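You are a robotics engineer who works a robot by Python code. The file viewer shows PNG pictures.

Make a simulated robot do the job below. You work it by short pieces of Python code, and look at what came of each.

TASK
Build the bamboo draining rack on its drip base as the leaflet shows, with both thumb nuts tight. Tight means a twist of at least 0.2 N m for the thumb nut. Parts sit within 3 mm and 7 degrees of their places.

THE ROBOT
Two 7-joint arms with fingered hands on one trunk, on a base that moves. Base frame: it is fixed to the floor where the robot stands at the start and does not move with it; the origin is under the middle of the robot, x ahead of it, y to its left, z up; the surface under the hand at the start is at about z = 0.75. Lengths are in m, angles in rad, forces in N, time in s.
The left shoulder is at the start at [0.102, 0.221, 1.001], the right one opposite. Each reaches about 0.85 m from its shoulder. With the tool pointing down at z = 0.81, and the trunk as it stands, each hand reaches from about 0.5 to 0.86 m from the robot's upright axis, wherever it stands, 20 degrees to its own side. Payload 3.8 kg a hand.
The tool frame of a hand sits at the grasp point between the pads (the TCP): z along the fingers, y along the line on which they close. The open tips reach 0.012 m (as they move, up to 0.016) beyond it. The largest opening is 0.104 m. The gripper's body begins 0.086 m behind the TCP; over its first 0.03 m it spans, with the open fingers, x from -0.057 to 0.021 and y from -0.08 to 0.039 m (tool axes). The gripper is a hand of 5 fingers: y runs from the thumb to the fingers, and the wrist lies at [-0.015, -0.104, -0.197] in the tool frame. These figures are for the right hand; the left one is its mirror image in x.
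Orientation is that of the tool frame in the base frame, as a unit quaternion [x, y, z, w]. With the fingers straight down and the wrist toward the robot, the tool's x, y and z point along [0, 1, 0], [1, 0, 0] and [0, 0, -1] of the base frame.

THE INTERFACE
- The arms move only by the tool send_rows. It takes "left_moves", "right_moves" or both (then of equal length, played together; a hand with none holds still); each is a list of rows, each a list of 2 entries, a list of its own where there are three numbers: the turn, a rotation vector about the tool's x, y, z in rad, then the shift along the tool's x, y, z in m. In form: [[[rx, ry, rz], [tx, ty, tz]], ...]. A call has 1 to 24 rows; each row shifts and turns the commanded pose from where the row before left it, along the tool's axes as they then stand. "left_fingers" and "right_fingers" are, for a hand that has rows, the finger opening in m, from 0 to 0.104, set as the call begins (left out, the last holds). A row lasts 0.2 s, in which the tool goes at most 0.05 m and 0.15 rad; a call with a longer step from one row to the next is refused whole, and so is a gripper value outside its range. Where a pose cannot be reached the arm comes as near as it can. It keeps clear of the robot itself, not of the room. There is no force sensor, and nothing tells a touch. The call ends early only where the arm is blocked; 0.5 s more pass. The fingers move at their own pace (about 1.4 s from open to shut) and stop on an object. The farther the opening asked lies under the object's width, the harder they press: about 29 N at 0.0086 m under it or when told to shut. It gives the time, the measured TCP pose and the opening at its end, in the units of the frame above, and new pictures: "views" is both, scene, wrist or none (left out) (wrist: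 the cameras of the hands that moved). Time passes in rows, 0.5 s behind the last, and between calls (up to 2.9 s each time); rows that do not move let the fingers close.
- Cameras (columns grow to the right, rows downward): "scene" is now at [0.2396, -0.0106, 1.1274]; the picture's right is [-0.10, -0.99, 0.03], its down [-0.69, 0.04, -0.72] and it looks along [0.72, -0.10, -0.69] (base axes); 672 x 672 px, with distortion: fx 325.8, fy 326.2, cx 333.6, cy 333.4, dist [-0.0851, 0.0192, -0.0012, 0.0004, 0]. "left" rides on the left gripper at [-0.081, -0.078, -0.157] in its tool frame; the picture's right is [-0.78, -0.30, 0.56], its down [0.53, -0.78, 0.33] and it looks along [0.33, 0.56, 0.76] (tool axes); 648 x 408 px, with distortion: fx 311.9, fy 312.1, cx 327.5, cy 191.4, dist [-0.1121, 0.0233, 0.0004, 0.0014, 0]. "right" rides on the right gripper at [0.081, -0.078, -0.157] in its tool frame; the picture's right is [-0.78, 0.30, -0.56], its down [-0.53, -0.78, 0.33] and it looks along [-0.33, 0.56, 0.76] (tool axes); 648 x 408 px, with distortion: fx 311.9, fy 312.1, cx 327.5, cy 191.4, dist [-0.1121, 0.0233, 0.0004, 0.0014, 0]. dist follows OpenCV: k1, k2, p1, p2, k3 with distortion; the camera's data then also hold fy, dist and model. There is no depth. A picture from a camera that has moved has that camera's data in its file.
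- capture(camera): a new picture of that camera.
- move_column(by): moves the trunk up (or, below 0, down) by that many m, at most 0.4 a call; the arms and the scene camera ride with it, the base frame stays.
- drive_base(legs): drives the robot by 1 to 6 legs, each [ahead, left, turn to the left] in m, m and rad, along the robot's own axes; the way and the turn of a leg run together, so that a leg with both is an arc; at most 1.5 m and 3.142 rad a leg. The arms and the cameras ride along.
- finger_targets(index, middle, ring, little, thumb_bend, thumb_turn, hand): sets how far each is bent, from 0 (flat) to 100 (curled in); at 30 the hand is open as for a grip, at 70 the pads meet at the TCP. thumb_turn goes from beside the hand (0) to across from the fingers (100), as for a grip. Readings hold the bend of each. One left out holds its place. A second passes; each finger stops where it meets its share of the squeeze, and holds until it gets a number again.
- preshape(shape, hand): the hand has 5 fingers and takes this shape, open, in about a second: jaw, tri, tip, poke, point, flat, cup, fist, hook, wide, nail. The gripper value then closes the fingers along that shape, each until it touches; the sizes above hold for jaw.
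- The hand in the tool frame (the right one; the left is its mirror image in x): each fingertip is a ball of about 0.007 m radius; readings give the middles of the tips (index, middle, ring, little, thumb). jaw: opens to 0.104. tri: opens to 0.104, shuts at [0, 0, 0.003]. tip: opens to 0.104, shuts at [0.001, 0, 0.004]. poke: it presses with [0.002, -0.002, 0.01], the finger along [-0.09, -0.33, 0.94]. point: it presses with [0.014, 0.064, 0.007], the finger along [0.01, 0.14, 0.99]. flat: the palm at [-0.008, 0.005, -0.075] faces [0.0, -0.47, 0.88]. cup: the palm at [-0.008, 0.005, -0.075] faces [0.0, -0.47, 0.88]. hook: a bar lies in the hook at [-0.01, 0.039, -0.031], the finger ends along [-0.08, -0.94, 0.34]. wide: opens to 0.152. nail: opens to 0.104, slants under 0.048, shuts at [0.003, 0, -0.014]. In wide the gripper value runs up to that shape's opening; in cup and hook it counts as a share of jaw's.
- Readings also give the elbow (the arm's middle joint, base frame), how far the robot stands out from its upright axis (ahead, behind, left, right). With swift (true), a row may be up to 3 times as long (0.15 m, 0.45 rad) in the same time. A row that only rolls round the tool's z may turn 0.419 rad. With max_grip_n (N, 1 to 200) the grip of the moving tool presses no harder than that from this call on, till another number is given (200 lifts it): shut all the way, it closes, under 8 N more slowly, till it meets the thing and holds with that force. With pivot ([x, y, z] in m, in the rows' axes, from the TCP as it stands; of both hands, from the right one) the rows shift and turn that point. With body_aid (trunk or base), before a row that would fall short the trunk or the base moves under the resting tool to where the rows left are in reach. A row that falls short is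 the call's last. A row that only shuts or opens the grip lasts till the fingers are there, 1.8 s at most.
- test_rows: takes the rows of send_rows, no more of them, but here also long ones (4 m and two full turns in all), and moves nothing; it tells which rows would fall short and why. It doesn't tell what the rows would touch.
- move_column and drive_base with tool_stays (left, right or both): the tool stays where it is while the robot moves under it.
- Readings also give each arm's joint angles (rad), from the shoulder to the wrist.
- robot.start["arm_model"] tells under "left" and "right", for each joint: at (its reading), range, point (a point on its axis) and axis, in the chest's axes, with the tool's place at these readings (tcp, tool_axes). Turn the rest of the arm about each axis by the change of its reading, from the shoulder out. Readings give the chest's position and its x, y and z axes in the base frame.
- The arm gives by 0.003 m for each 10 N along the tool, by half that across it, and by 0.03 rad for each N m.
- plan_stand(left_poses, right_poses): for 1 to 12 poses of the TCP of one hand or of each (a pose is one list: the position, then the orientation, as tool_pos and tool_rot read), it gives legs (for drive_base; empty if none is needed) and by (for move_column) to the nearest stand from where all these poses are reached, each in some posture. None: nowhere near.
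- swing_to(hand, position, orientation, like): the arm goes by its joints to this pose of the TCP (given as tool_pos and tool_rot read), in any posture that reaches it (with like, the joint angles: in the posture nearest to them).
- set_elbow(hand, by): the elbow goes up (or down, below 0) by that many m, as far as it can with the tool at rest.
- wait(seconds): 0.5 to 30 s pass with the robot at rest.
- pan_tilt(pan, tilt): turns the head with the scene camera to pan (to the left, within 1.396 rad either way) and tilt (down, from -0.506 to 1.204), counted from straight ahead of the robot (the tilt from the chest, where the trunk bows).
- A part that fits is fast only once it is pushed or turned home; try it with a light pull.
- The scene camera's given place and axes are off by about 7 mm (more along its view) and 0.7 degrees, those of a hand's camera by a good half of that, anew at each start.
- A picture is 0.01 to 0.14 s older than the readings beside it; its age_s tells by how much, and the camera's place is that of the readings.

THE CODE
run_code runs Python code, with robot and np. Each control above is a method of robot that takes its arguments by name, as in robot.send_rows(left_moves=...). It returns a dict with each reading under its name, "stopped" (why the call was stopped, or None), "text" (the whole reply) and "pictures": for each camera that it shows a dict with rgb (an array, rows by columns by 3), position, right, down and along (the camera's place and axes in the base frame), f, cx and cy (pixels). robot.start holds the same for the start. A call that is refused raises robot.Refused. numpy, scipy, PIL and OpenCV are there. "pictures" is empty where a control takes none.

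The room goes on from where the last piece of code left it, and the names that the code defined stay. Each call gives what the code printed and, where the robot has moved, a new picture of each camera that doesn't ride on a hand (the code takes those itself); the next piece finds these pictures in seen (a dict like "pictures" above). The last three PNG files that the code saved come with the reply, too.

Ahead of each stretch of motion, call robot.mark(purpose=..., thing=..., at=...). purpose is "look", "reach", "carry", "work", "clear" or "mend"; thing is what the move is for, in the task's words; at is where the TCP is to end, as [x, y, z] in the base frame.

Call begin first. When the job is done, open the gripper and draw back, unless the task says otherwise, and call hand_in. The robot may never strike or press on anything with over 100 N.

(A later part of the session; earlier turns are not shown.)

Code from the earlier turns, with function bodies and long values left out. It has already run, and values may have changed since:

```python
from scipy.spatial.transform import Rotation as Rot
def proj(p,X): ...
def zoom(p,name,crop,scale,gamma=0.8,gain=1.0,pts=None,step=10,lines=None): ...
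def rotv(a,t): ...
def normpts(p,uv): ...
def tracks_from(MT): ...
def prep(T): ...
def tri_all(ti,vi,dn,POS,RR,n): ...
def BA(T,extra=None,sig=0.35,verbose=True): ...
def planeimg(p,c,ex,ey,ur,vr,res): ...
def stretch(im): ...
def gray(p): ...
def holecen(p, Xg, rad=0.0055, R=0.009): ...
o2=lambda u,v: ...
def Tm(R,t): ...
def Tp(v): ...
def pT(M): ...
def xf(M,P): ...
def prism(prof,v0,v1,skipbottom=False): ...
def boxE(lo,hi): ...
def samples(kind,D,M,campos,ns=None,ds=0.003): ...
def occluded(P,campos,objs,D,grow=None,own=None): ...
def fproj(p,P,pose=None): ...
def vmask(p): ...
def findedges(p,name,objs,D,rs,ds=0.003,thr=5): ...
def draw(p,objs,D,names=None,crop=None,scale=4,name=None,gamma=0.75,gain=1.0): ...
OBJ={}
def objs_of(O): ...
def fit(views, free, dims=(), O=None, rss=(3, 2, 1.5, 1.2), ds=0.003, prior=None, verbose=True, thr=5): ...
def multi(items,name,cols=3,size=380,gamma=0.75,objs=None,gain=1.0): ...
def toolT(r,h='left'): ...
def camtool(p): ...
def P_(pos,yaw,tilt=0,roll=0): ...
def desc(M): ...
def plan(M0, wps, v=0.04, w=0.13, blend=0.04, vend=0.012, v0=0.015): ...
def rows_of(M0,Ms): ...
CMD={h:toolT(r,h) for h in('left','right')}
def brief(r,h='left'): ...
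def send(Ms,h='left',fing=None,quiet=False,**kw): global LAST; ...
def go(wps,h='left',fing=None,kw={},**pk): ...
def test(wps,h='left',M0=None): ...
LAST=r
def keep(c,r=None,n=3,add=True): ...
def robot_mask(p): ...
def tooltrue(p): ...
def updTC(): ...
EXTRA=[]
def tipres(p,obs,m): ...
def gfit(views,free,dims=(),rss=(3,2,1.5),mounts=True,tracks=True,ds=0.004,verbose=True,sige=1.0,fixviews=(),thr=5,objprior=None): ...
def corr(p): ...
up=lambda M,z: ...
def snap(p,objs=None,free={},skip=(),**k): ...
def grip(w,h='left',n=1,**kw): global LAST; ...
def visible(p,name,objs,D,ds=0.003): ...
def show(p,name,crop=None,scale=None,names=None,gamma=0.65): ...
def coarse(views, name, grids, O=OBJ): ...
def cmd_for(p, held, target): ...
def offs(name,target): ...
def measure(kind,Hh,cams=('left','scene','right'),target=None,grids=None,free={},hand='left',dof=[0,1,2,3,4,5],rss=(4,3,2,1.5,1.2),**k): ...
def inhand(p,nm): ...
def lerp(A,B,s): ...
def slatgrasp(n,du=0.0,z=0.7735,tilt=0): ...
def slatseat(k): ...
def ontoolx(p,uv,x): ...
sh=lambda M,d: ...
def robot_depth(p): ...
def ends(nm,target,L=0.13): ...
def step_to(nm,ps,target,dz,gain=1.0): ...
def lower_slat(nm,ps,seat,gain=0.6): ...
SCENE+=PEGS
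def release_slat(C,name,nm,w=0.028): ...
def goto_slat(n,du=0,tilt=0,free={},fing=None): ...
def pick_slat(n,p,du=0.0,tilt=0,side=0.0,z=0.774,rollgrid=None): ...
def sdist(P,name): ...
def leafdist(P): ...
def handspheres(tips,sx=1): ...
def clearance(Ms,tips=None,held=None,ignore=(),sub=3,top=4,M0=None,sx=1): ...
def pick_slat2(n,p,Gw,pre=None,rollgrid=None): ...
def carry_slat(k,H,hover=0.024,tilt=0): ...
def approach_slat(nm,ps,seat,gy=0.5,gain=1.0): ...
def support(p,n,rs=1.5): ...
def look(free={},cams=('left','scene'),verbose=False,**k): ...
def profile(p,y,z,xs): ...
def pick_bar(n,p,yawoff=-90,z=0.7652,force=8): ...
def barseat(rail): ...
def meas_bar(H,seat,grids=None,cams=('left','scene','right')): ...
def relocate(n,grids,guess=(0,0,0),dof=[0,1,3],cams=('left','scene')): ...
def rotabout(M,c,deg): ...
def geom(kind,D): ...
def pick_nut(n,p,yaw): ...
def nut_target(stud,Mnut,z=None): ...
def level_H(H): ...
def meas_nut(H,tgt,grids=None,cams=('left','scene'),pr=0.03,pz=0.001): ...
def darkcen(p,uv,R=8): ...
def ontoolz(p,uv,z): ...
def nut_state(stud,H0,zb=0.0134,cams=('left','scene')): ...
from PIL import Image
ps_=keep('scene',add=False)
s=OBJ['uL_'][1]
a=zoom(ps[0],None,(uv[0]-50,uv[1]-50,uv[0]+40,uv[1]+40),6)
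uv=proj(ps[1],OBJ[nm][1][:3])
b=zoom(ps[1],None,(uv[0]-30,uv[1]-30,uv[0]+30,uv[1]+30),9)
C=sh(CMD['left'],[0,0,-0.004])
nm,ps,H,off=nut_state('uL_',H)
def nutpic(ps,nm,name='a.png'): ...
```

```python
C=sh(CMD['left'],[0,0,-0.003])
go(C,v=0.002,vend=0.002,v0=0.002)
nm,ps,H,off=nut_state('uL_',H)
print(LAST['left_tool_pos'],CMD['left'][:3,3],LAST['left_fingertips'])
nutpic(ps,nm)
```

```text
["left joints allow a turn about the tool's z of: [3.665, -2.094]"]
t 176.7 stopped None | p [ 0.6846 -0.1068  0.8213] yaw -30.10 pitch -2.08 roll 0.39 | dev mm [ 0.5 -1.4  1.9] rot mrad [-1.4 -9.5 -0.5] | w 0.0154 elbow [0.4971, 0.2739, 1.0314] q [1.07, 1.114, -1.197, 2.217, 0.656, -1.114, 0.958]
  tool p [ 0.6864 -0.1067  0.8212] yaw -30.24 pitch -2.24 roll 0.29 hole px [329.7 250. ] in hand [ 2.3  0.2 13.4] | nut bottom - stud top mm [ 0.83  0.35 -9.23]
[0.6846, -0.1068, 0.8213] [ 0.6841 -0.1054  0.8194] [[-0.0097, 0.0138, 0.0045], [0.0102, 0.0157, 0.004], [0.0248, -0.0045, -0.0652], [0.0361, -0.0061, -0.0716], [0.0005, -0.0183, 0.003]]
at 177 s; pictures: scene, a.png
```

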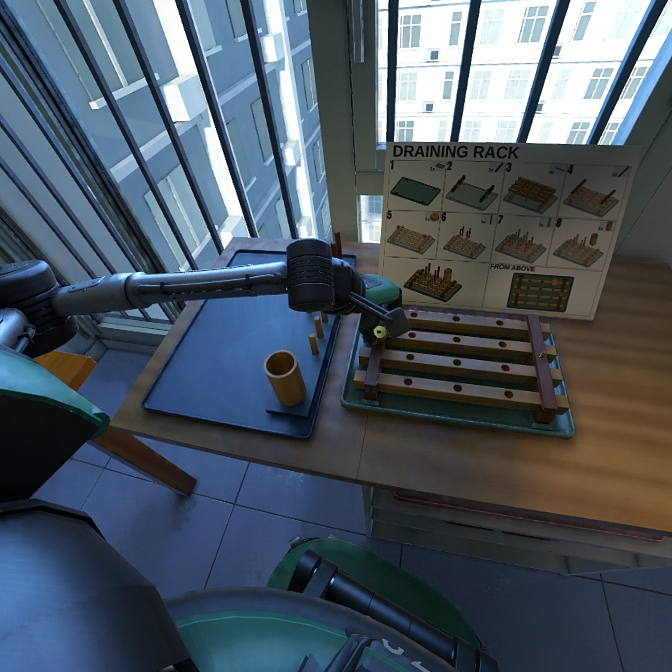

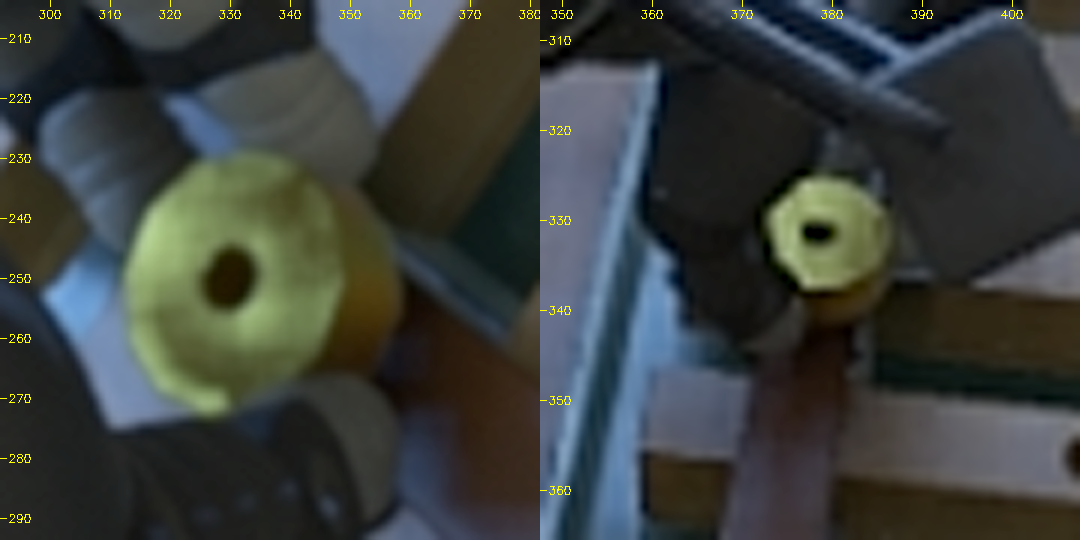

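```python
for p in EXTRA:
    if p['cam']!='left': continue
    Mt=tooltrue(p); Mc=p['cmd']; Mr=toolT(p['r'],'left')
    y=np.degrees(np.arctan2(Mc[1,1],Mc[0,1]))
    print(round(p['r']['time']),np.round(Mc[:3,3],3),'yaw %.0f'%y,'true-cmd',np.round((Mt-Mc)[:3,3]*1000,1),'read-cmd',np.round((Mr-Mc)[:3,3]*1000,1),'rot',np.round(Rot.from_matrix(Mt[:3,:3]@Mc[:3,:3].T).as_rotvec()*1000,0))
c=OBJ['uL_'][1][:2]
Ms=[rotabout(CMD['left'],c,-a) for a in np.linspace(0,195,14)[1:]]
test(Ms); clearance(Ms,ignore=('uL_',))
```

```text
19 [ 0.681 -0.365  0.797] yaw -71 true-cmd [ 1. -1.  1.] read-cmd [ 1.  -0.4 -0.3] rot [1. 1. 0.]
21 [ 0.682 -0.364  0.797] yaw -90 true-cmd [-0.5 -0.5  0.7] read-cmd [-0.3 -0.8 -0.2] rot [ 1. -3.  5.]
22 [ 0.684 -0.365  0.798] yaw -94 true-cmd [-0.2 -0.7  0.2] read-cmd [0.3 0.1 1.7] rot [ 1. -3. -1.]
23 [ 0.684 -0.365  0.785] yaw -94 true-cmd [-0.6 -0.8  0.8] read-cmd [ 1.  -1.   1.9] rot [ 0. -6.  1.]
24 [ 0.684 -0.365  0.789] yaw -94 true-cmd [-0.1 -0.1  1.4] read-cmd [ 0.5 -0.2  1.5] rot [ 1. -5.  3.]
34 [0.934 0.178 0.777] yaw -3 true-cmd [ 0.5 -0.   2.4] read-cmd [-0.9  0.3  0.7] rot [ 2. -3. -3.]
39 [ 0.687 -0.107  0.804] yaw -90 true-cmd [-1.3  0.6  2.5] read-cmd [-0.2  0.5  2.8] rot [-3.  0. -1.]
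40 [ 0.688 -0.108  0.794] yaw -91 true-cmd [-0.8 -0.1  2.4] read-cmd [-0.9 -0.7  1.5] rot [-4.  2. -1.]
41 [ 0.688 -0.108  0.781] yaw -90 true-cmd [-0.9  0.1  3.8] read-cmd [0.2 0.9 2.6] rot [ 0. -1.  1.]
49 [0.715 0.143 0.772] yaw -89 true-cmd [-0.3  0.3  7.2] read-cmd [-0.7 -0.3  7.6] rot [-12. -13.  -5.]
54 [0.714 0.153 0.773] yaw -89 true-cmd [-0.1  0.1  2.8] read-cmd [-0.5  0.2  2.5] rot [ 2. -5.  4.]
59 [ 0.612 -0.232  0.819] yaw -0 true-cmd [-0.3  0.2  1.9] read-cmd [-0.7  0.6  2. ] rot [-0. -2. -4.]
60 [ 0.613 -0.232  0.807] yaw -0 true-cmd [-0.3  0.4  1.5] read-cmd [-1.1  1.   1.9] rot [4. 3. 4.]
62 [ 0.613 -0.232  0.789] yaw -0 true-cmd [ 0.3 -0.   2.8] read-cmd [-0.1 -0.4  2.9] rot [-0. -6. -1.]
68 [0.743 0.099 0.808] yaw -91 true-cmd [-1.8 -0.4  2.8] read-cmd [-1.9 -0.2  1.9] rot [-3. -0. -2.]
71 [0.744 0.1   0.774] yaw -91 true-cmd [-1.  -0.4  2.5] read-cmd [-0.6 -0.8  2. ] rot [-5.  2. -3.]
75 [ 0.66  -0.242  0.818] yaw -2 true-cmd [ 0.  -1.5  0.4] read-cmd [-0.3 -0.4  0.6] rot [ 0.  2. -2.]
76 [ 0.66  -0.241  0.81 ] yaw -2 true-cmd [ 0.2 -1.3  2. ] read-cmd [-0.  -1.9  2.7] rot [ 1. -4.  1.]
78 [ 0.66  -0.242  0.791] yaw -1 true-cmd [ 1.3 -1.5  2.8] read-cmd [ 0.  -0.5  2.7] rot [ 1. -8. -1.]
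84 [0.694 0.206 0.808] yaw -93 true-cmd [0.5 1.1 1.4] read-cmd [0.3 0.7 1. ] rot [-0.  1.  3.]
86 [0.693 0.203 0.77 ] yaw -93 true-cmd [ 0.1 -0.4  2.1] read-cmd [ 0.1 -0.2  1.7] rot [ 0. -4.  7.]
91 [ 0.71  -0.236  0.813] yaw -1 true-cmd [ 0.7 -1.5  1.3] read-cmd [-0.4 -1.1  0.8] rot [ 1. -3. -3.]
92 [ 0.708 -0.235  0.805] yaw -1 true-cmd [ 1.3 -1.1  1.4] read-cmd [-0.2 -0.2  1.2] rot [-0. -0. -2.]
94 [ 0.708 -0.236  0.787] yaw -1 true-cmd [ 1.4 -1.   2.7] read-cmd [0.8 0.5 2.6] rot [-2. -5. -0.]
100 [0.694 0.246 0.808] yaw -94 true-cmd [-0.8  0.   2.2] read-cmd [-0.8 -0.4  1.9] rot [-2. -1. -2.]
103 [0.693 0.247 0.771] yaw -95 true-cmd [-0.4  0.1  2.6] read-cmd [ 0.  -0.1  2.1] rot [-5. -0.  2.]
105 [0.694 0.192 0.802] yaw -94 true-cmd [-0.6  0.2  2.3] read-cmd [-0.7 -0.9  1.5] rot [ 4. -2.  3.]
107 [0.695 0.192 0.771] yaw -94 true-cmd [-0.1 -0.8  2. ] read-cmd [-0.1 -1.6  0.8] rot [-1. -4.  6.]
112 [ 0.758 -0.236  0.815] yaw -1 true-cmd [ 0.8 -1.1  0.9] read-cmd [-1.3  0.   1.5] rot [ 0. -3. -2.]
113 [ 0.757 -0.236  0.807] yaw -0 true-cmd [ 1.4 -0.6  1.5] read-cmd [ 0.2 -0.1  1.4] rot [ 1. -2.  1.]
115 [ 0.756 -0.236  0.789] yaw -0 true-cmd [ 1.5 -0.8  2. ] read-cmd [ 0.3 -0.   3.3] rot [-1. -3. -1.]
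121 [0.688 0.094 0.796] yaw -91 true-cmd [0.7 0.2 2.2] read-cmd [ 0.9 -1.   2.2] rot [ 5. -5.  3.]
124 [0.687 0.127 0.769] yaw -91 true-cmd [ 0.  -3.3  5.7] read-cmd [-0.2 -4.3  6.1] rot [-14.  -2.   5.]
125 [0.687 0.101 0.777] yaw -91 true-cmd [-0.   0.5  2.2] read-cmd [0.6 0.5 0.4] rot [ 1. -3.  4.]
128 [0.687 0.102 0.763] yaw -94 true-cmd [-0.1  0.3  4.7] read-cmd [ 0.5 -0.4  4. ] rot [ 7. -9.  1.]
129 [0.687 0.102 0.778] yaw -94 true-cmd [ 0.2 -1.   2.4] read-cmd [0.2 0.1 2.8] rot [ 3. -8. -0.]
133 [ 0.681 -0.367  0.836] yaw -91 true-cmd [0.1 0.  1.2] read-cmd [0.7 1.2 0.7] rot [ 4. -0. -3.]
134 [ 0.68  -0.368  0.83 ] yaw -90 true-cmd [0.9 0.  0.9] read-cmd [ 0.9 -0.2  0.1] rot [ 3. -4. -1.]
135 [ 0.68  -0.368  0.821] yaw -89 true-cmd [-0.2 -0.8  1.1] read-cmd [-0.5 -0.8  1.9] rot [ 2.  0. -3.]
137 [ 0.68  -0.368  0.806] yaw -89 true-cmd [ 0.5 -0.9  2.9] read-cmd [ 1.3 -0.9  1.9] rot [-1. -3. -3.]
144 [0.55  0.126 0.792] yaw 179 true-cmd [ 1.   1.1 -0.4] read-cmd [ 1.3  0.3 -1.1] rot [-1. -2.  3.]
146 [0.551 0.184 0.772] yaw 180 true-cmd [ 0.4 -1.4  1.7] read-cmd [ 0.6 -1.4  2.4] rot [-1. -1.  3.]
149 [0.554 0.17  0.78 ] yaw 180 true-cmd [0.2 1.8 0.3] read-cmd [-1.3  0.2  1.1] rot [-1. -0.  1.]
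152 [0.551 0.167 0.764] yaw 178 true-cmd [1.4 1.  2.3] read-cmd [0.4 0.  2.5] rot [-2. -5. -1.]
154 [0.551 0.167 0.779] yaw 178 true-cmd [0.9 0.4 0.8] read-cmd [ 1.6 -1.5  0.5] rot [-2.  3. -2.]
158 [ 0.688 -0.108  0.835] yaw -92 true-cmd [0.3 0.1 0.8] read-cmd [0.6 0.6 1.1] rot [-1. -1. -7.]
158 [ 0.688 -0.108  0.835] yaw -92 true-cmd [0.4 0.1 0.7] read-cmd [0.6 0.6 1.1] rot [-2. -1. -8.]
161 [ 0.687 -0.107  0.807] yaw -90 true-cmd [ 1.  -1.6  0.6] read-cmd [ 0.2 -1.9  0.6] rot [-3. -1. -7.]
163 [ 0.687 -0.107  0.807] yaw -91 true-cmd [ 0.2 -0.8  0.7] read-cmd [-0.2 -1.5  1.5] rot [-3. -1. -3.]
167 [0.894 0.174 0.798] yaw -30 true-cmd [0.4 0.1 2.2] read-cmd [0.8 0.3 1.3] rot [ 4. -1. -1.]
169 [0.894 0.174 0.766] yaw -30 true-cmd [-0.3  0.3  2.3] read-cmd [-0.3  0.5  1. ] rot [ 3.  1. -2.]
173 [ 0.687 -0.107  0.837] yaw -30 true-cmd [ 0.5 -1.5  0.4] read-cmd [-1.7 -1.4  1.3] rot [ 1. -4. -2.]
173 [ 0.687 -0.107  0.837] yaw -30 true-cmd [ 0.5 -1.5  0.4] read-cmd [-1.7 -1.4  1.3] rot [ 1. -4. -2.]
174 [ 0.687 -0.105  0.832] yaw -30 true-cmd [ 2.7 -0.9 -0.3] read-cmd [ 0.8 -0.8 -0.5] rot [-2. -9. -2.]
174 [ 0.687 -0.105  0.832] yaw -30 true-cmd [ 2.7 -0.9 -0.3] read-cmd [ 0.8 -0.8 -0.5] rot [-2. -9. -2.]
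174 [ 0.684 -0.106  0.832] yaw -30 true-cmd [ 2.5 -1.2  0.2] read-cmd [ 1.5 -1.   0.3] rot [-3. -9. -1.]
175 [ 0.684 -0.105  0.826] yaw -30 true-cmd [ 1.9 -1.2  0.9] read-cmd [ 1.4 -1.6  0.9] rot [-3. -9. -2.]
176 [ 0.684 -0.105  0.822] yaw -30 true-cmd [ 2.2 -1.4 -0.3] read-cmd [ 1.  -2.3 -0.4] rot [-2. -9. -2.]
177 [ 0.684 -0.105  0.819] yaw -30 true-cmd [ 2.3 -1.3  1.7] read-cmd [ 0.5 -1.4  1.9] rot [ -4. -11.  -3.]
every row is in reach
left fingertips at the last pose, as now bent (base frame): [[0.689, -0.091, 0.816], [0.672, -0.103, 0.817], [0.677, -0.129, 0.885], [0.671, -0.138, 0.891], [0.703, -0.121, 0.817]]
  clearance mm [(3.6, 'BL', 'f0', 0.33), (12.5, 'S2', 'th', 0.78), (12.6, 'S1', 'f0', 0.33), (17.9, 'RL', 'f0', 0.72)]
at 177 s; pictures: scene
```

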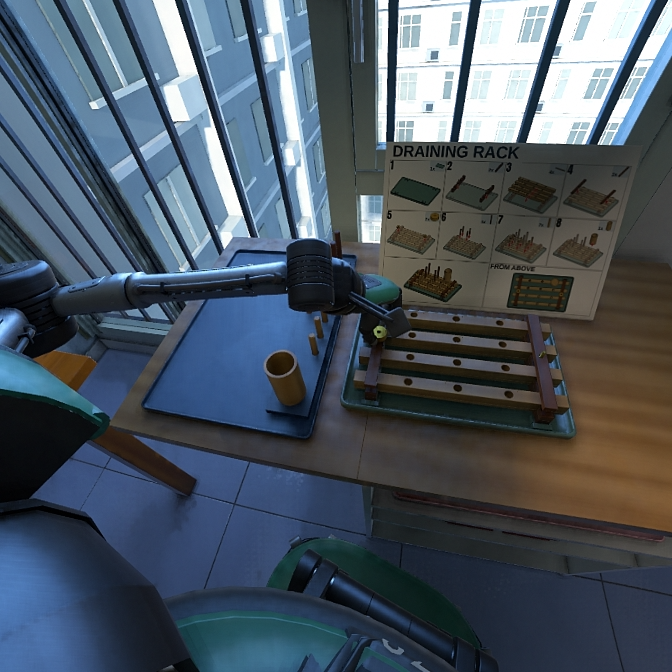

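```python
Mt=tooltrue(ps[0]); c=OBJ['uL_'][1][:2].copy()
def stroke(Mt,c,ang,dz0,dz1,step=8.0,off=(-0.0003,0.0004)):
    # turn about the stud axis; the command's present offset fades out over the first 25 degrees
    n=int(np.ceil(abs(ang)/step))+1; s=np.r_[0.4,np.ones(n-2),0.5]; a=np.cumsum(s)/s.sum()*ang
    C0=CMD['left'].copy(); out=[]
    for x in a:
        W=sh(rotabout(Mt,c,-x),[off[0],off[1],dz0+(dz1-dz0)*x/ang]); C=rotabout(C0,C0[:2,3],-x); C[:3,3]+=rotabout(Mt,c,-x)[:3,3]-Mt[:3,3]
        out.append(lerp(C,W,min(1,abs(x)/25)))
    return out
Mw=Tm(CMD['left'][:3,:3],Mt[:3,3])
Ms=stroke(Mw,c,195,-0.002,-0.003)
robot.mark(purpose='work',thing='thumb nut',at=[float(v) for v in Ms[-1][:3,3]])
send(Ms)
nm,ps,H,off=nut_state('uL_',H)
print(LAST['left_tool_pos'],CMD['left'][:3,3],LAST['left_fingertips'])
nutpic(ps,nm)
show(ps[0],'b.png',scale=2)
```

```text
["left joints allow a turn about the tool's z of: [0.175, -5.585]"]
t 182.7 stopped None | p [ 0.6875 -0.1034  0.8203] yaw 134.92 pitch -1.41 roll 0.41 | dev mm [-0.9  0.5  2.1] rot mrad [-4.6  0.8 -0.1] | w 0.0155 elbow [0.5953, 0.0829, 1.1005] q [1.698, 0.426, -1.824, 1.264, 1.85, -1.932, -2.786]
  tool p [ 0.6889 -0.1026  0.8206] yaw 135.01 pitch -1.62 roll 0.32 hole px [329.  252.4] in hand [ 3.3 -0.8 13.4] | nut bottom - stud top mm [-0.53  0.02 -9.87]
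[0.6875, -0.1034, 0.8203] [ 0.6884 -0.1039  0.8182] [[-0.0088, 0.0131, 0.0039], [0.0089, 0.0157, 0.004], [0.0248, -0.0045, -0.0652], [0.0361, -0.0061, -0.0716], [0.0005, -0.0186, 0.0031]]
at 183 s; pictures: scene, a.png, b.png
```

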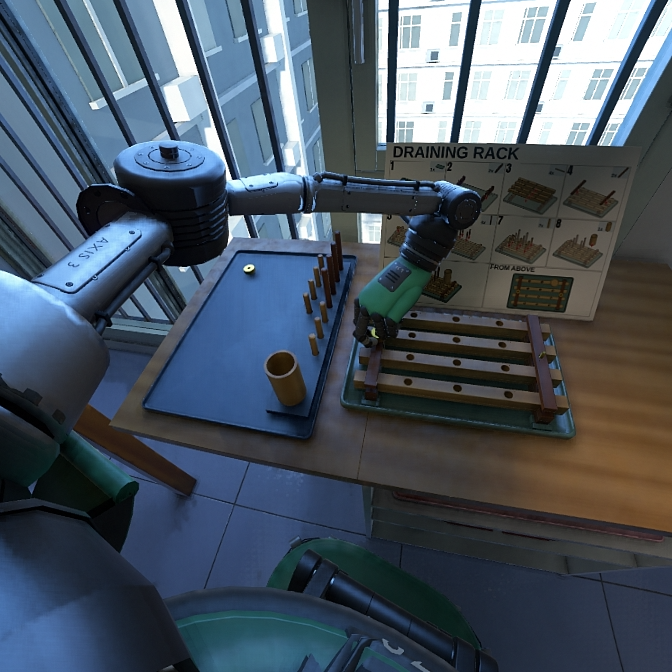

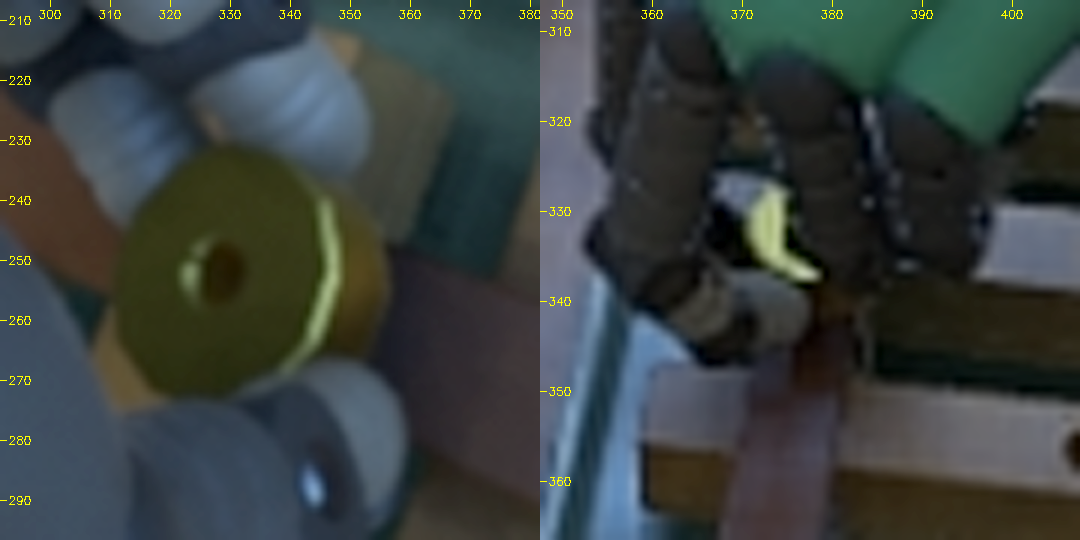

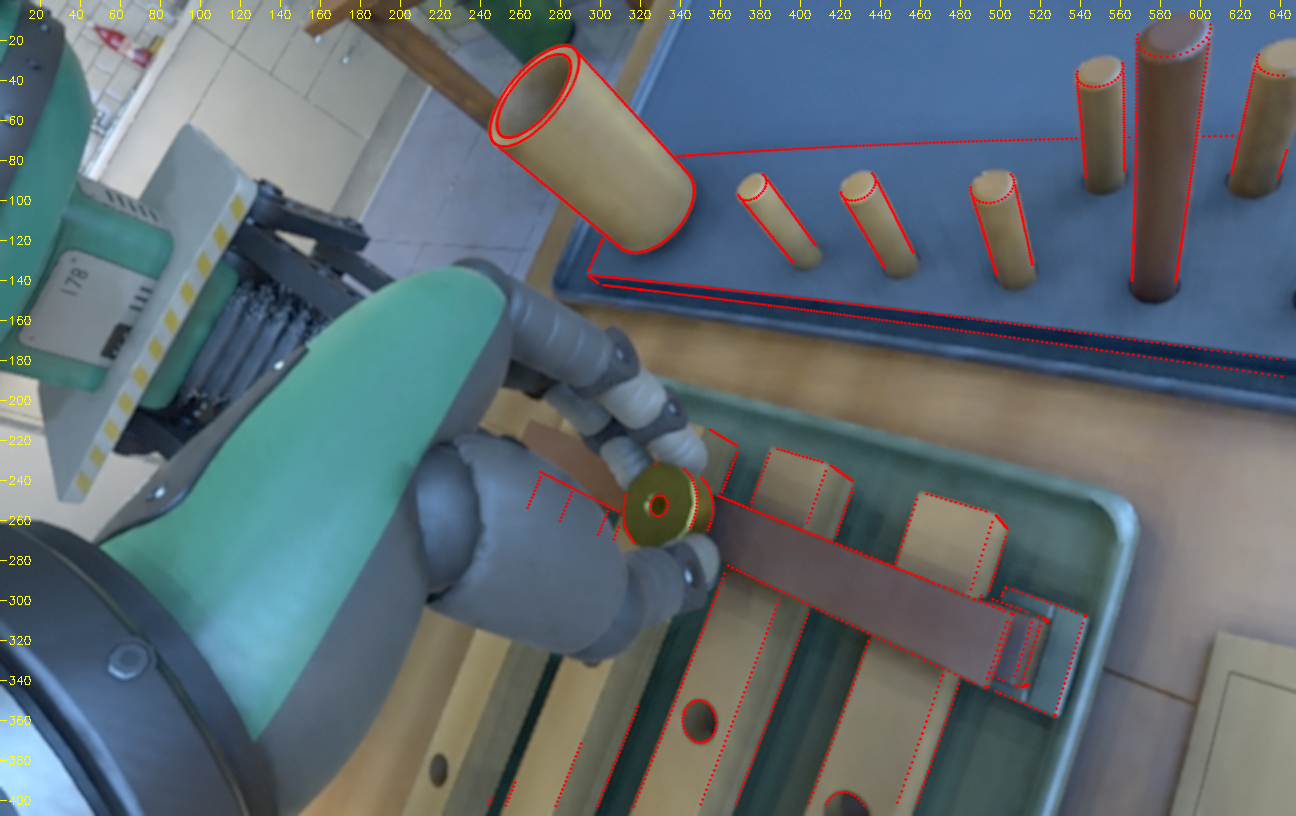

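```python
def nut_h(p,stud,z0=0.808,dof=[2]):
    s=OBJ[stud][1]; OBJ['nt']=['nut',np.array([s[0],s[1],z0,0,0,0.])]
    q=dict(p); q['objs']=[n for n in SCENE if n not in('nL','nR') or (n=='nL')!=(stud=='uL_')]+['nt']; q['skip']=[]
    q['d']=p['d'].copy()
    gfit([q],{'nt':dof},mounts=False,tracks=False,ds=0.001,thr=3,verbose=False,rss=(3,2,1.5,1.2))
    print('   t',p['r']['time'],'nut',np.round(OBJ['nt'][1][:3],4),'gap to bar mm %.2f'%((OBJ['nt'][1][2]-0.8045)*1000),support(q,'nt'))
    return q
L=[p for p in EXTRA if p['cam']=='left'][-3:]
qs=[nut_h(p,'uL_') for p in L]
for q in qs[-1:]:
    uv=proj(q,OBJ['nt'][1][:3]); show(q,'a.png',crop=(int(uv[0])-60,int(uv[1])-50,int(uv[0])+50,int(uv[1])+40),scale=8)
```

```text
t 176.1 nut [ 0.6874 -0.1053  0.8087] gap to bar mm 4.18 (0.76, 55)
   t 176.7 nut [ 0.6874 -0.1053  0.8087] gap to bar mm 4.17 (0.78, 59)
   t 182.7 nut [ 0.6874 -0.1053  0.8083] gap to bar mm 3.77 (0.95, 58)
at 183 s; pictures: a.png
```

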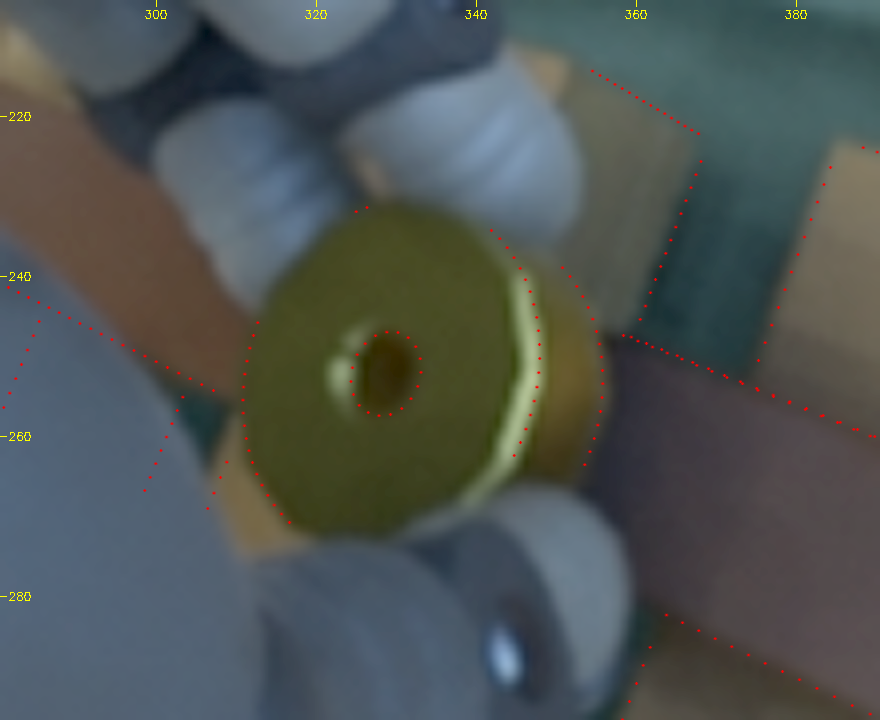

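```python
def rolls(ang,step):
    # eased list of roll increments (rad), positive = clockwise seen from above
    a=np.radians(abs(ang)); n=int(np.ceil(a/step+1.0)); s=np.r_[0.35,0.75,np.ones(max(n-3,0)),0.7,0.3]; return np.sign(ang)*s/s.sum()*a
def rollMs(M,ang,step):
    return [M@Tm(rotv([0,0,1],a),[0,0,0]) for a in np.cumsum(rolls(ang,step))]
A=P_((c[0]-0.0003,c[1]+0.0004,0.8212),-225)
print(np.round(rolls(-300,0.32),2))
Ms=[A]+rollMs(A,-305,0.32); print(desc(Ms[-1])); test(Ms)
tips=[[-0.009,0.025,0.004],[0.009,0.025,0.004],[0.0248,-0.0045,-0.0652],[0.0361,-0.0061,-0.0716],[0,-0.027,0.003]]
_=clearance(Ms,tips=tips,ignore=('uL_',))
```

```text
[-0.11 -0.23 -0.31 -0.31 -0.31 -0.31 -0.31 -0.31 -0.31 -0.31 -0.31 -0.31 -0.31 -0.31 -0.31 -0.31 -0.31 -0.21 -0.09]
p [ 0.6871 -0.1049  0.8212] yaw 80.00 pitch 0.00 roll 0.00
every row is in reach
left fingertips at the last pose, as now bent (base frame): [[0.698, -0.094, 0.819], [0.68, -0.088, 0.819], [0.661, -0.105, 0.888], [0.65, -0.105, 0.894], [0.682, -0.123, 0.82]]
  clearance mm [(5.5, 'BL', 'f1', 0.04), (14.1, 'S2', 'f0', 0.75), (14.5, 'S1', 'f0', 0.4), (21.4, 'RL', 'f1', 0.12)]
at 183 s; pictures: scene
```

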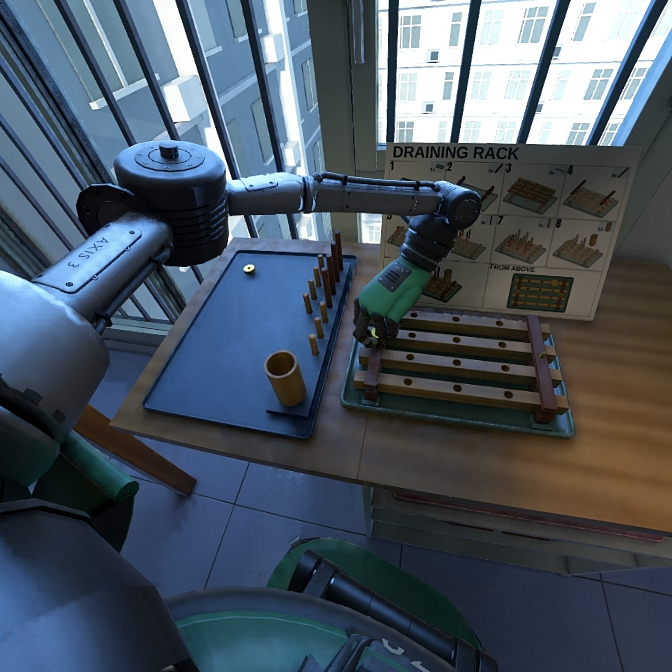

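```python
robot.mark(purpose='work',thing='thumb nut',at=[float(v) for v in A[:3,3]])
Ms=[CMD['left'].copy(),A]+rollMs(A,-300,0.3)
send(Ms,fing=0.038)
ps=look(); q=nut_h(ps[0],'uL_'); print(LAST['left_fingertips'])
print('nut in hand',np.round(xf(np.linalg.inv(tooltrue(ps[0])),OBJ['nt'][1][:3])*1000,1))
show(q,'a.png',scale=2)
```

```text
["left joints allow a turn about the tool's z of: [2.269, -0.175]"]
t 188.6 stopped None | p [ 0.6859 -0.1055  0.8226] yaw 75.05 pitch -0.04 roll -0.34 | dev mm [-1.2 -0.6  1.4] rot mrad [-0.8 -6.   0.9] | w 0.0354 elbow [0.5927, 0.1119, 1.1047] q [1.721, 0.525, -1.827, 1.723, 1.297, -1.92, 2.805]
  tool true p [ 0.6882 -0.1047  0.8227] yaw 75.13 pitch -0.20 roll -0.53
   t 188.6 nut [ 0.6874 -0.1053  0.8076] gap to bar mm 3.15 (0.71, 114)
[[-0.0095, 0.0261, 0.0045], [0.0085, 0.0254, 0.0048], [0.0253, -0.0072, -0.0555], [0.0366, -0.0088, -0.0609], [-0.0003, -0.0278, 0.003]]
nut in hand [ 0.7 -0.8 15. ]
at 189 s; pictures: scene, a.png
```

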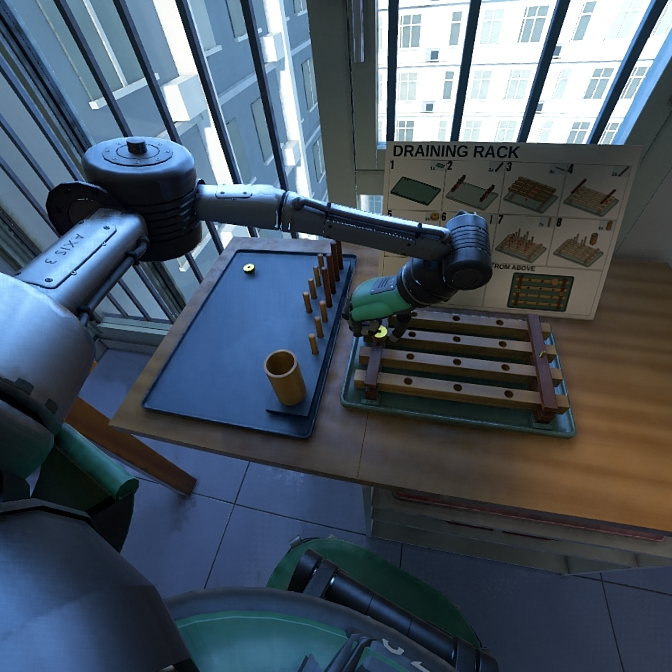

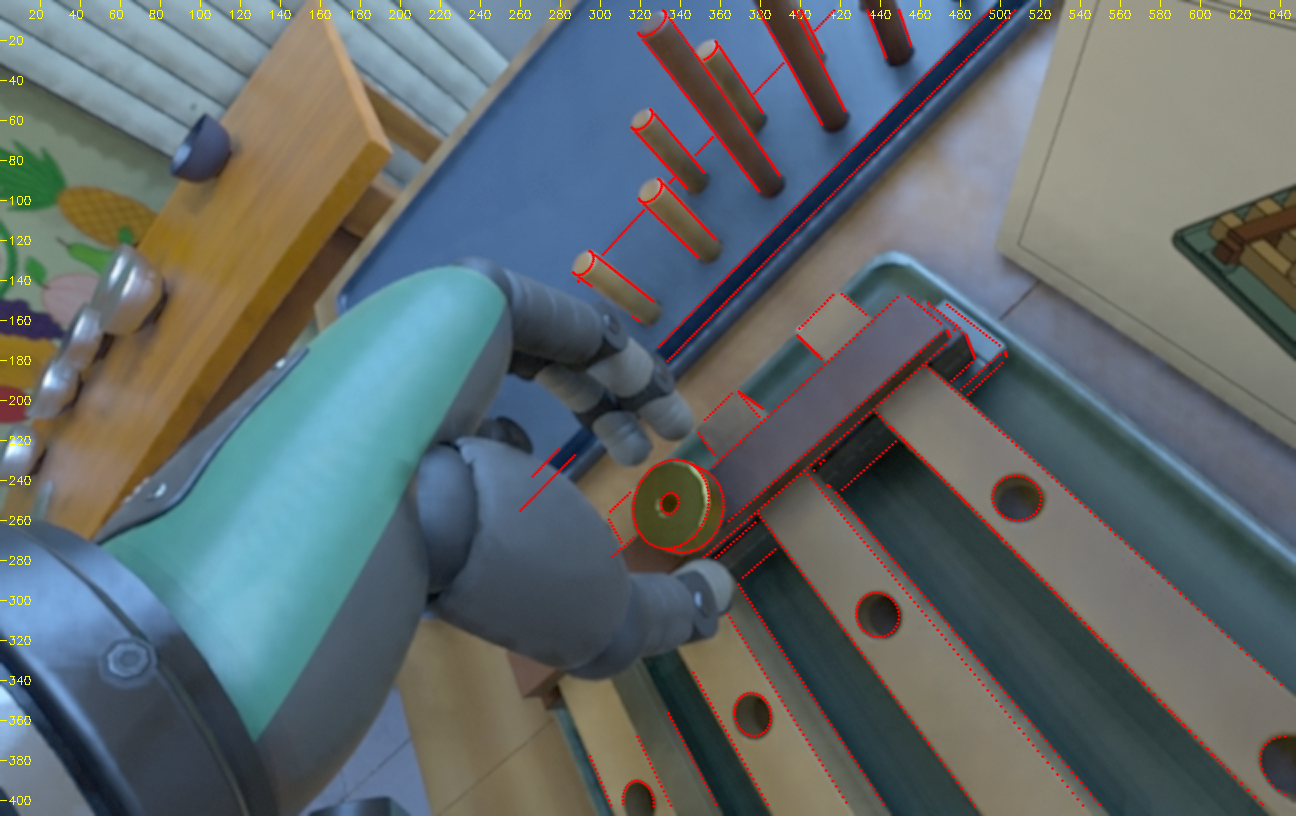

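```python
B=sh(CMD['left'],[0,0,-0.002])
robot.mark(purpose='work',thing='thumb nut',at=[float(v) for v in B[:3,3]])
Ms=[B,B,B]+rollMs(B,298,0.27); print(len(Ms))
send(Ms,fing=0.0,max_grip_n=10)
ps=look(); q=nut_h(ps[0],'uL_'); print(LAST['left_fingertips'])
print('nut in hand',np.round(xf(np.linalg.inv(tooltrue(ps[0])),OBJ['nt'][1][:3])*1000,1))
show(q,'a.png',scale=2)
```

```text
25
["left joints allow a turn about the tool's z of: [0.349, -2.618]"]
t 194.5 stopped None | p [ 0.6875 -0.1056  0.82  ] yaw 136.92 pitch -0.05 roll 0.11 | dev mm [ 0.4 -0.7  0.8] rot mrad [-0.8  1.8 -1.3] | w 0.0183 elbow [0.5943, 0.084, 1.1208] q [1.766, 0.426, -1.925, 1.29, 1.932, -1.848, -2.761]
  tool true p [ 0.6875 -0.1046  0.8202] yaw 136.87 pitch -0.20 roll 0.01
   t 194.5 nut [ 0.6874 -0.1053  0.807 ] gap to bar mm 2.47 (0.84, 63)
[[-0.0088, 0.0149, 0.004], [0.0089, 0.0155, 0.004], [0.0251, -0.0034, -0.0654], [0.0372, -0.0063, -0.0701], [0.001, -0.0183, 0.0028]]
nut in hand [ 0.6 -0.5 13.2]
at 194 s; pictures: scene, a.png
```

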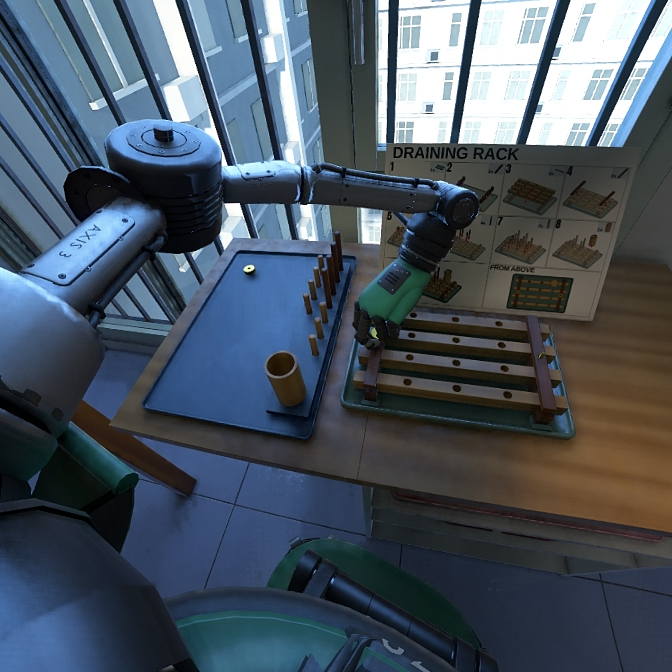

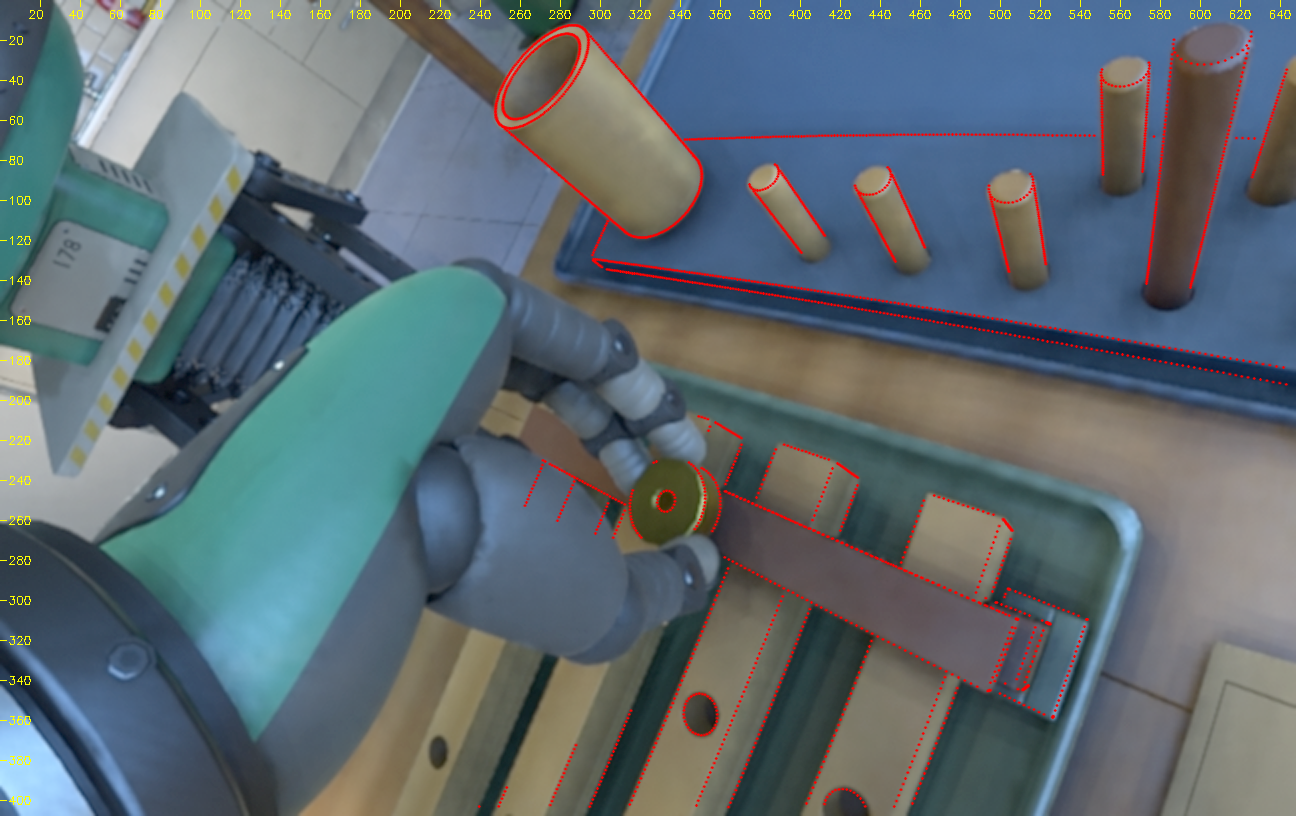

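```python
def nutlook(stud,pic='a.png',free={}):
    ps=look(free); q=nut_h(ps[0],stud,z0=0.806); print('  ',LAST['left_fingertips'])
    print('   nut in hand',np.round(xf(np.linalg.inv(tooltrue(ps[0])),OBJ['nt'][1][:3])*1000,1))
    if pic: show(q,pic,scale=2)
    return ps,q
A=sh(CMD['left'],[0,0,0.0005])
robot.mark(purpose='work',thing='thumb nut',at=[float(v) for v in A[:3,3]])
Ms=[A]+rollMs(A,-298,0.3)
send(Ms,fing=0.038)
ps,q=nutlook('uL_','a.png')
B=sh(CMD['left'],[0,0,-0.0015])
Ms=[B,B]+rollMs(B,298,0.27); print(len(Ms))
send(Ms,fing=0.0,max_grip_n=10)
ps,q=nutlook('uL_','b.png')
```

```text
["left joints allow a turn about the tool's z of: [2.269, -0.175]"]
t 200.2 stopped None | p [ 0.6886 -0.1052  0.8218] yaw 75.07 pitch 0.07 roll -0.36 | dev mm [ 1.5 -0.3  2.1] rot mrad [-2.8 -5.7  1.2] | w 0.037 elbow [0.5908, 0.109, 1.1108] q [1.74, 0.518, -1.854, 1.717, 1.312, -1.901, 2.808]
  tool true p [ 0.6888 -0.1057  0.823 ] yaw 75.13 pitch -0.28 roll -0.52
   t 200.2 nut [ 0.6874 -0.1053  0.8068] gap to bar mm 2.34 (0.68, 114)
   [[-0.0094, 0.026, 0.0039], [0.0093, 0.0257, 0.0046], [0.0255, -0.0066, -0.0553], [0.0365, -0.0081, -0.0617], [0.0003, -0.0269, 0.0037]]
   nut in hand [ 1.6 -0.  16.2]
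24
["left joints allow a turn about the tool's z of: [0.349, -2.618]"]
t 205.3 stopped None | p [ 0.6866 -0.1051  0.82  ] yaw 136.52 pitch 0.36 roll 0.03 | dev mm [-0.5 -0.2  1.8] rot mrad [-4.7 -4.2 -8.4] | w 0.0179 elbow [0.5978, 0.0834, 1.1194] q [1.784, 0.428, -1.946, 1.306, 1.943, -1.831, -2.765]
  tool true p [ 0.6874 -0.1042  0.8196] yaw 136.77 pitch 0.37 roll 0.03
   t 205.3 nut [ 0.6874 -0.1053  0.8077] gap to bar mm 3.20 (0.57, 60)
   [[-0.0095, 0.0143, 0.004], [0.0082, 0.0168, 0.0047], [0.0253, -0.0033, -0.0657], [0.0372, -0.006, -0.0713], [0.0004, -0.0179, 0.0029]]
   nut in hand [ 0.8 -0.7 11.9]
at 205 s; pictures: scene, a.png, b.png
```

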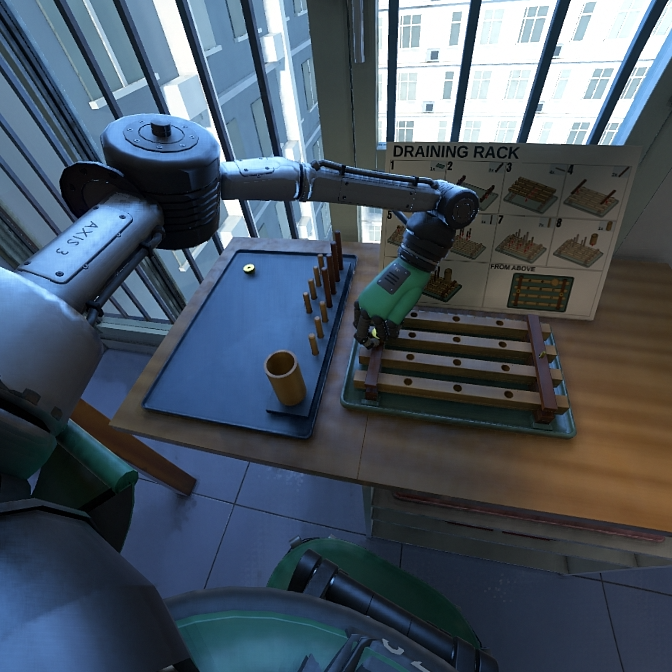

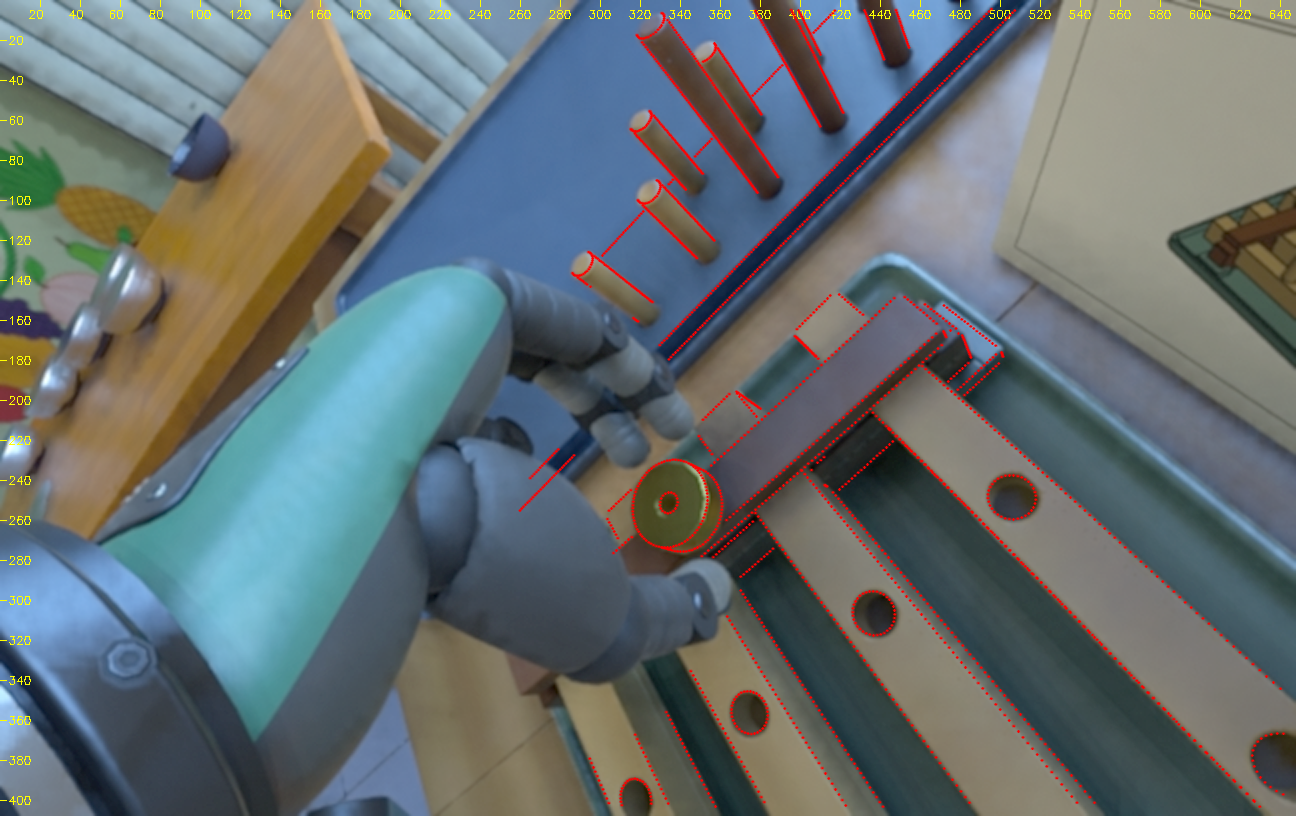

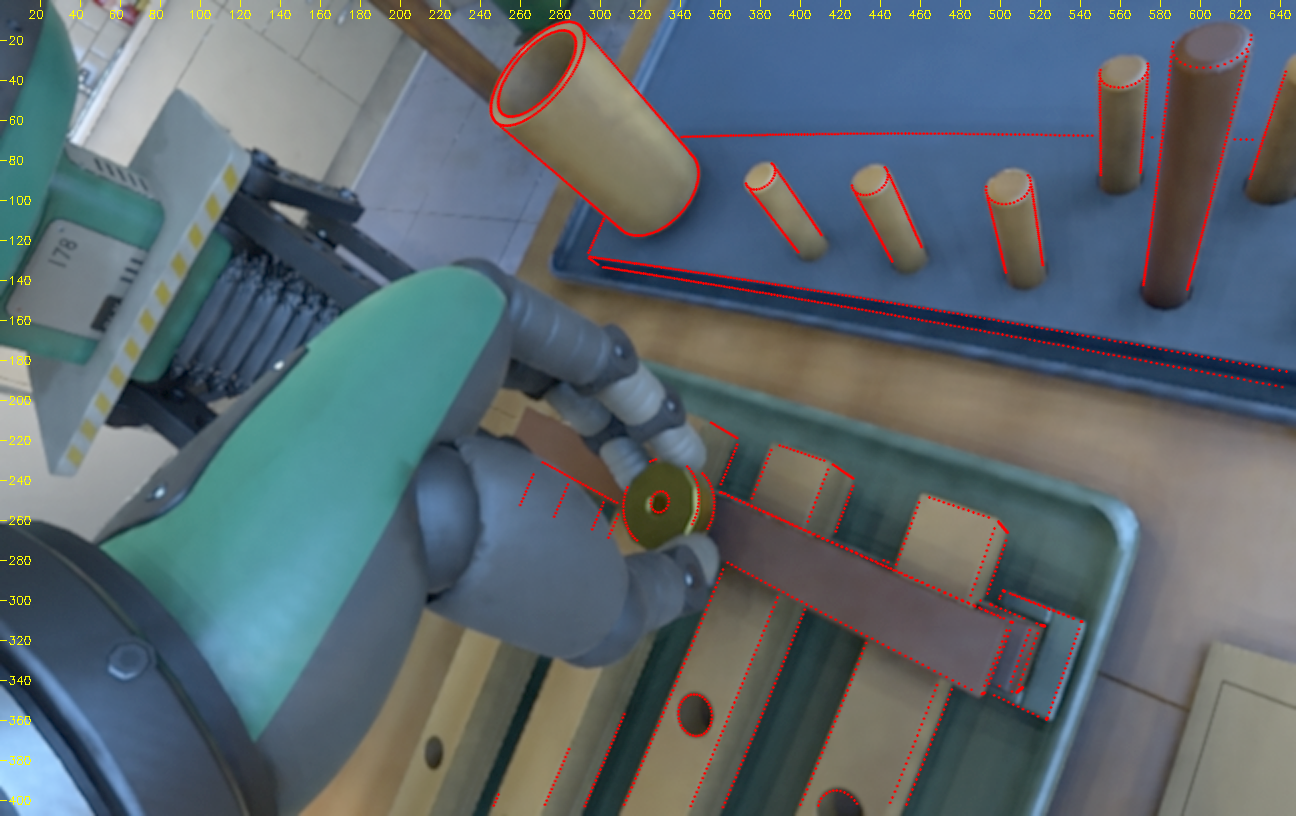

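```python
L=[p for p in EXTRA if p['cam']=='left']
v={round(p['r']['time']):p for p in L}
print(sorted(v)[-6:])
ims=[]
for t in sorted(v)[-5:]:
    p=v[t]; uv=proj(p,[c[0],c[1],0.815]); u0,v0=int(round(uv[0])),int(round(uv[1]))
    ln=proj(p,np.array([[c[0],c[1],z] for z in (0.8045,0.8191,0.8225)]))
    ims.append(zoom(p,None,(u0-35,v0-35,u0+35,v0+35),6,pts=ln))
Image.fromarray(np.vstack([np.hstack([ims[0],ims[2],ims[4]]),np.hstack([ims[1],ims[3],ims[3]*0])])).save('a.png')
import copy
for t in sorted(v)[-5:]:
    q=dict(v[t]); q['d']=q['d'].copy(); sav=copy.deepcopy({n:OBJ[n] for n in ('BL','RL','S1','S2','S3','S0')})
    OBJ['nt']=['nut',np.array([c[0],c[1],0.8065,0,0,0.])]; q['objs']=SCENE+['nt']; q['skip']=[]
    gfit([q],{'nt':[0,1,2],'BL':[0,1,3],'S2':[0,1],'S3':[0,1]},mounts=False,tracks=False,ds=0.001,thr=3,verbose=False,rss=(3,2,1.5,1.2))
    print(t,'nut',np.round((OBJ['nt'][1][:3]-[c[0],c[1],0.8045])*1000,1),support(q,'nt'),[(n,np.round((OBJ[n][1]-sav[n][1])[[0,1,3]]*[1000,1000,57.3],1).tolist()) for n in ('BL','S2','S3')])
    OBJ.update(sav)
```

```text
[177, 183, 189, 194, 200, 205]
183 nut [1.4 0.5 5.9] (0.98, 60) [('BL', [0.1, 0.4, 0.3]), ('S2', [-0.1, 0.5, 0.0]), ('S3', [-0.1, 0.7, 0.0])]
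189 nut [ 0.7 -1.4  6.2] (0.86, 114) [('BL', [-0.1, 0.5, 0.3]), ('S2', [0.1, 0.6, 0.0]), ('S3', [-0.0, 0.7, 0.0])]
194 nut [2.  0.6 5.4] (0.93, 67) [('BL', [0.6, 0.6, 0.0]), ('S2', [0.3, 0.7, 0.0]), ('S3', [0.3, 1.0, 0.0])]
200 nut [ 1.2 -1.8  6. ] (0.85, 114) [('BL', [0.4, 0.5, 0.1]), ('S2', [0.4, 0.6, 0.0]), ('S3', [0.3, 0.7, 0.0])]
205 nut [ 0.5 -0.9  4.3] (0.89, 64) [('BL', [-0.0, -0.5, 0.8]), ('S2', [-0.7, 0.3, 0.0]), ('S3', [-0.6, 0.5, 0.0])]
at 205 s; pictures: a.png
```

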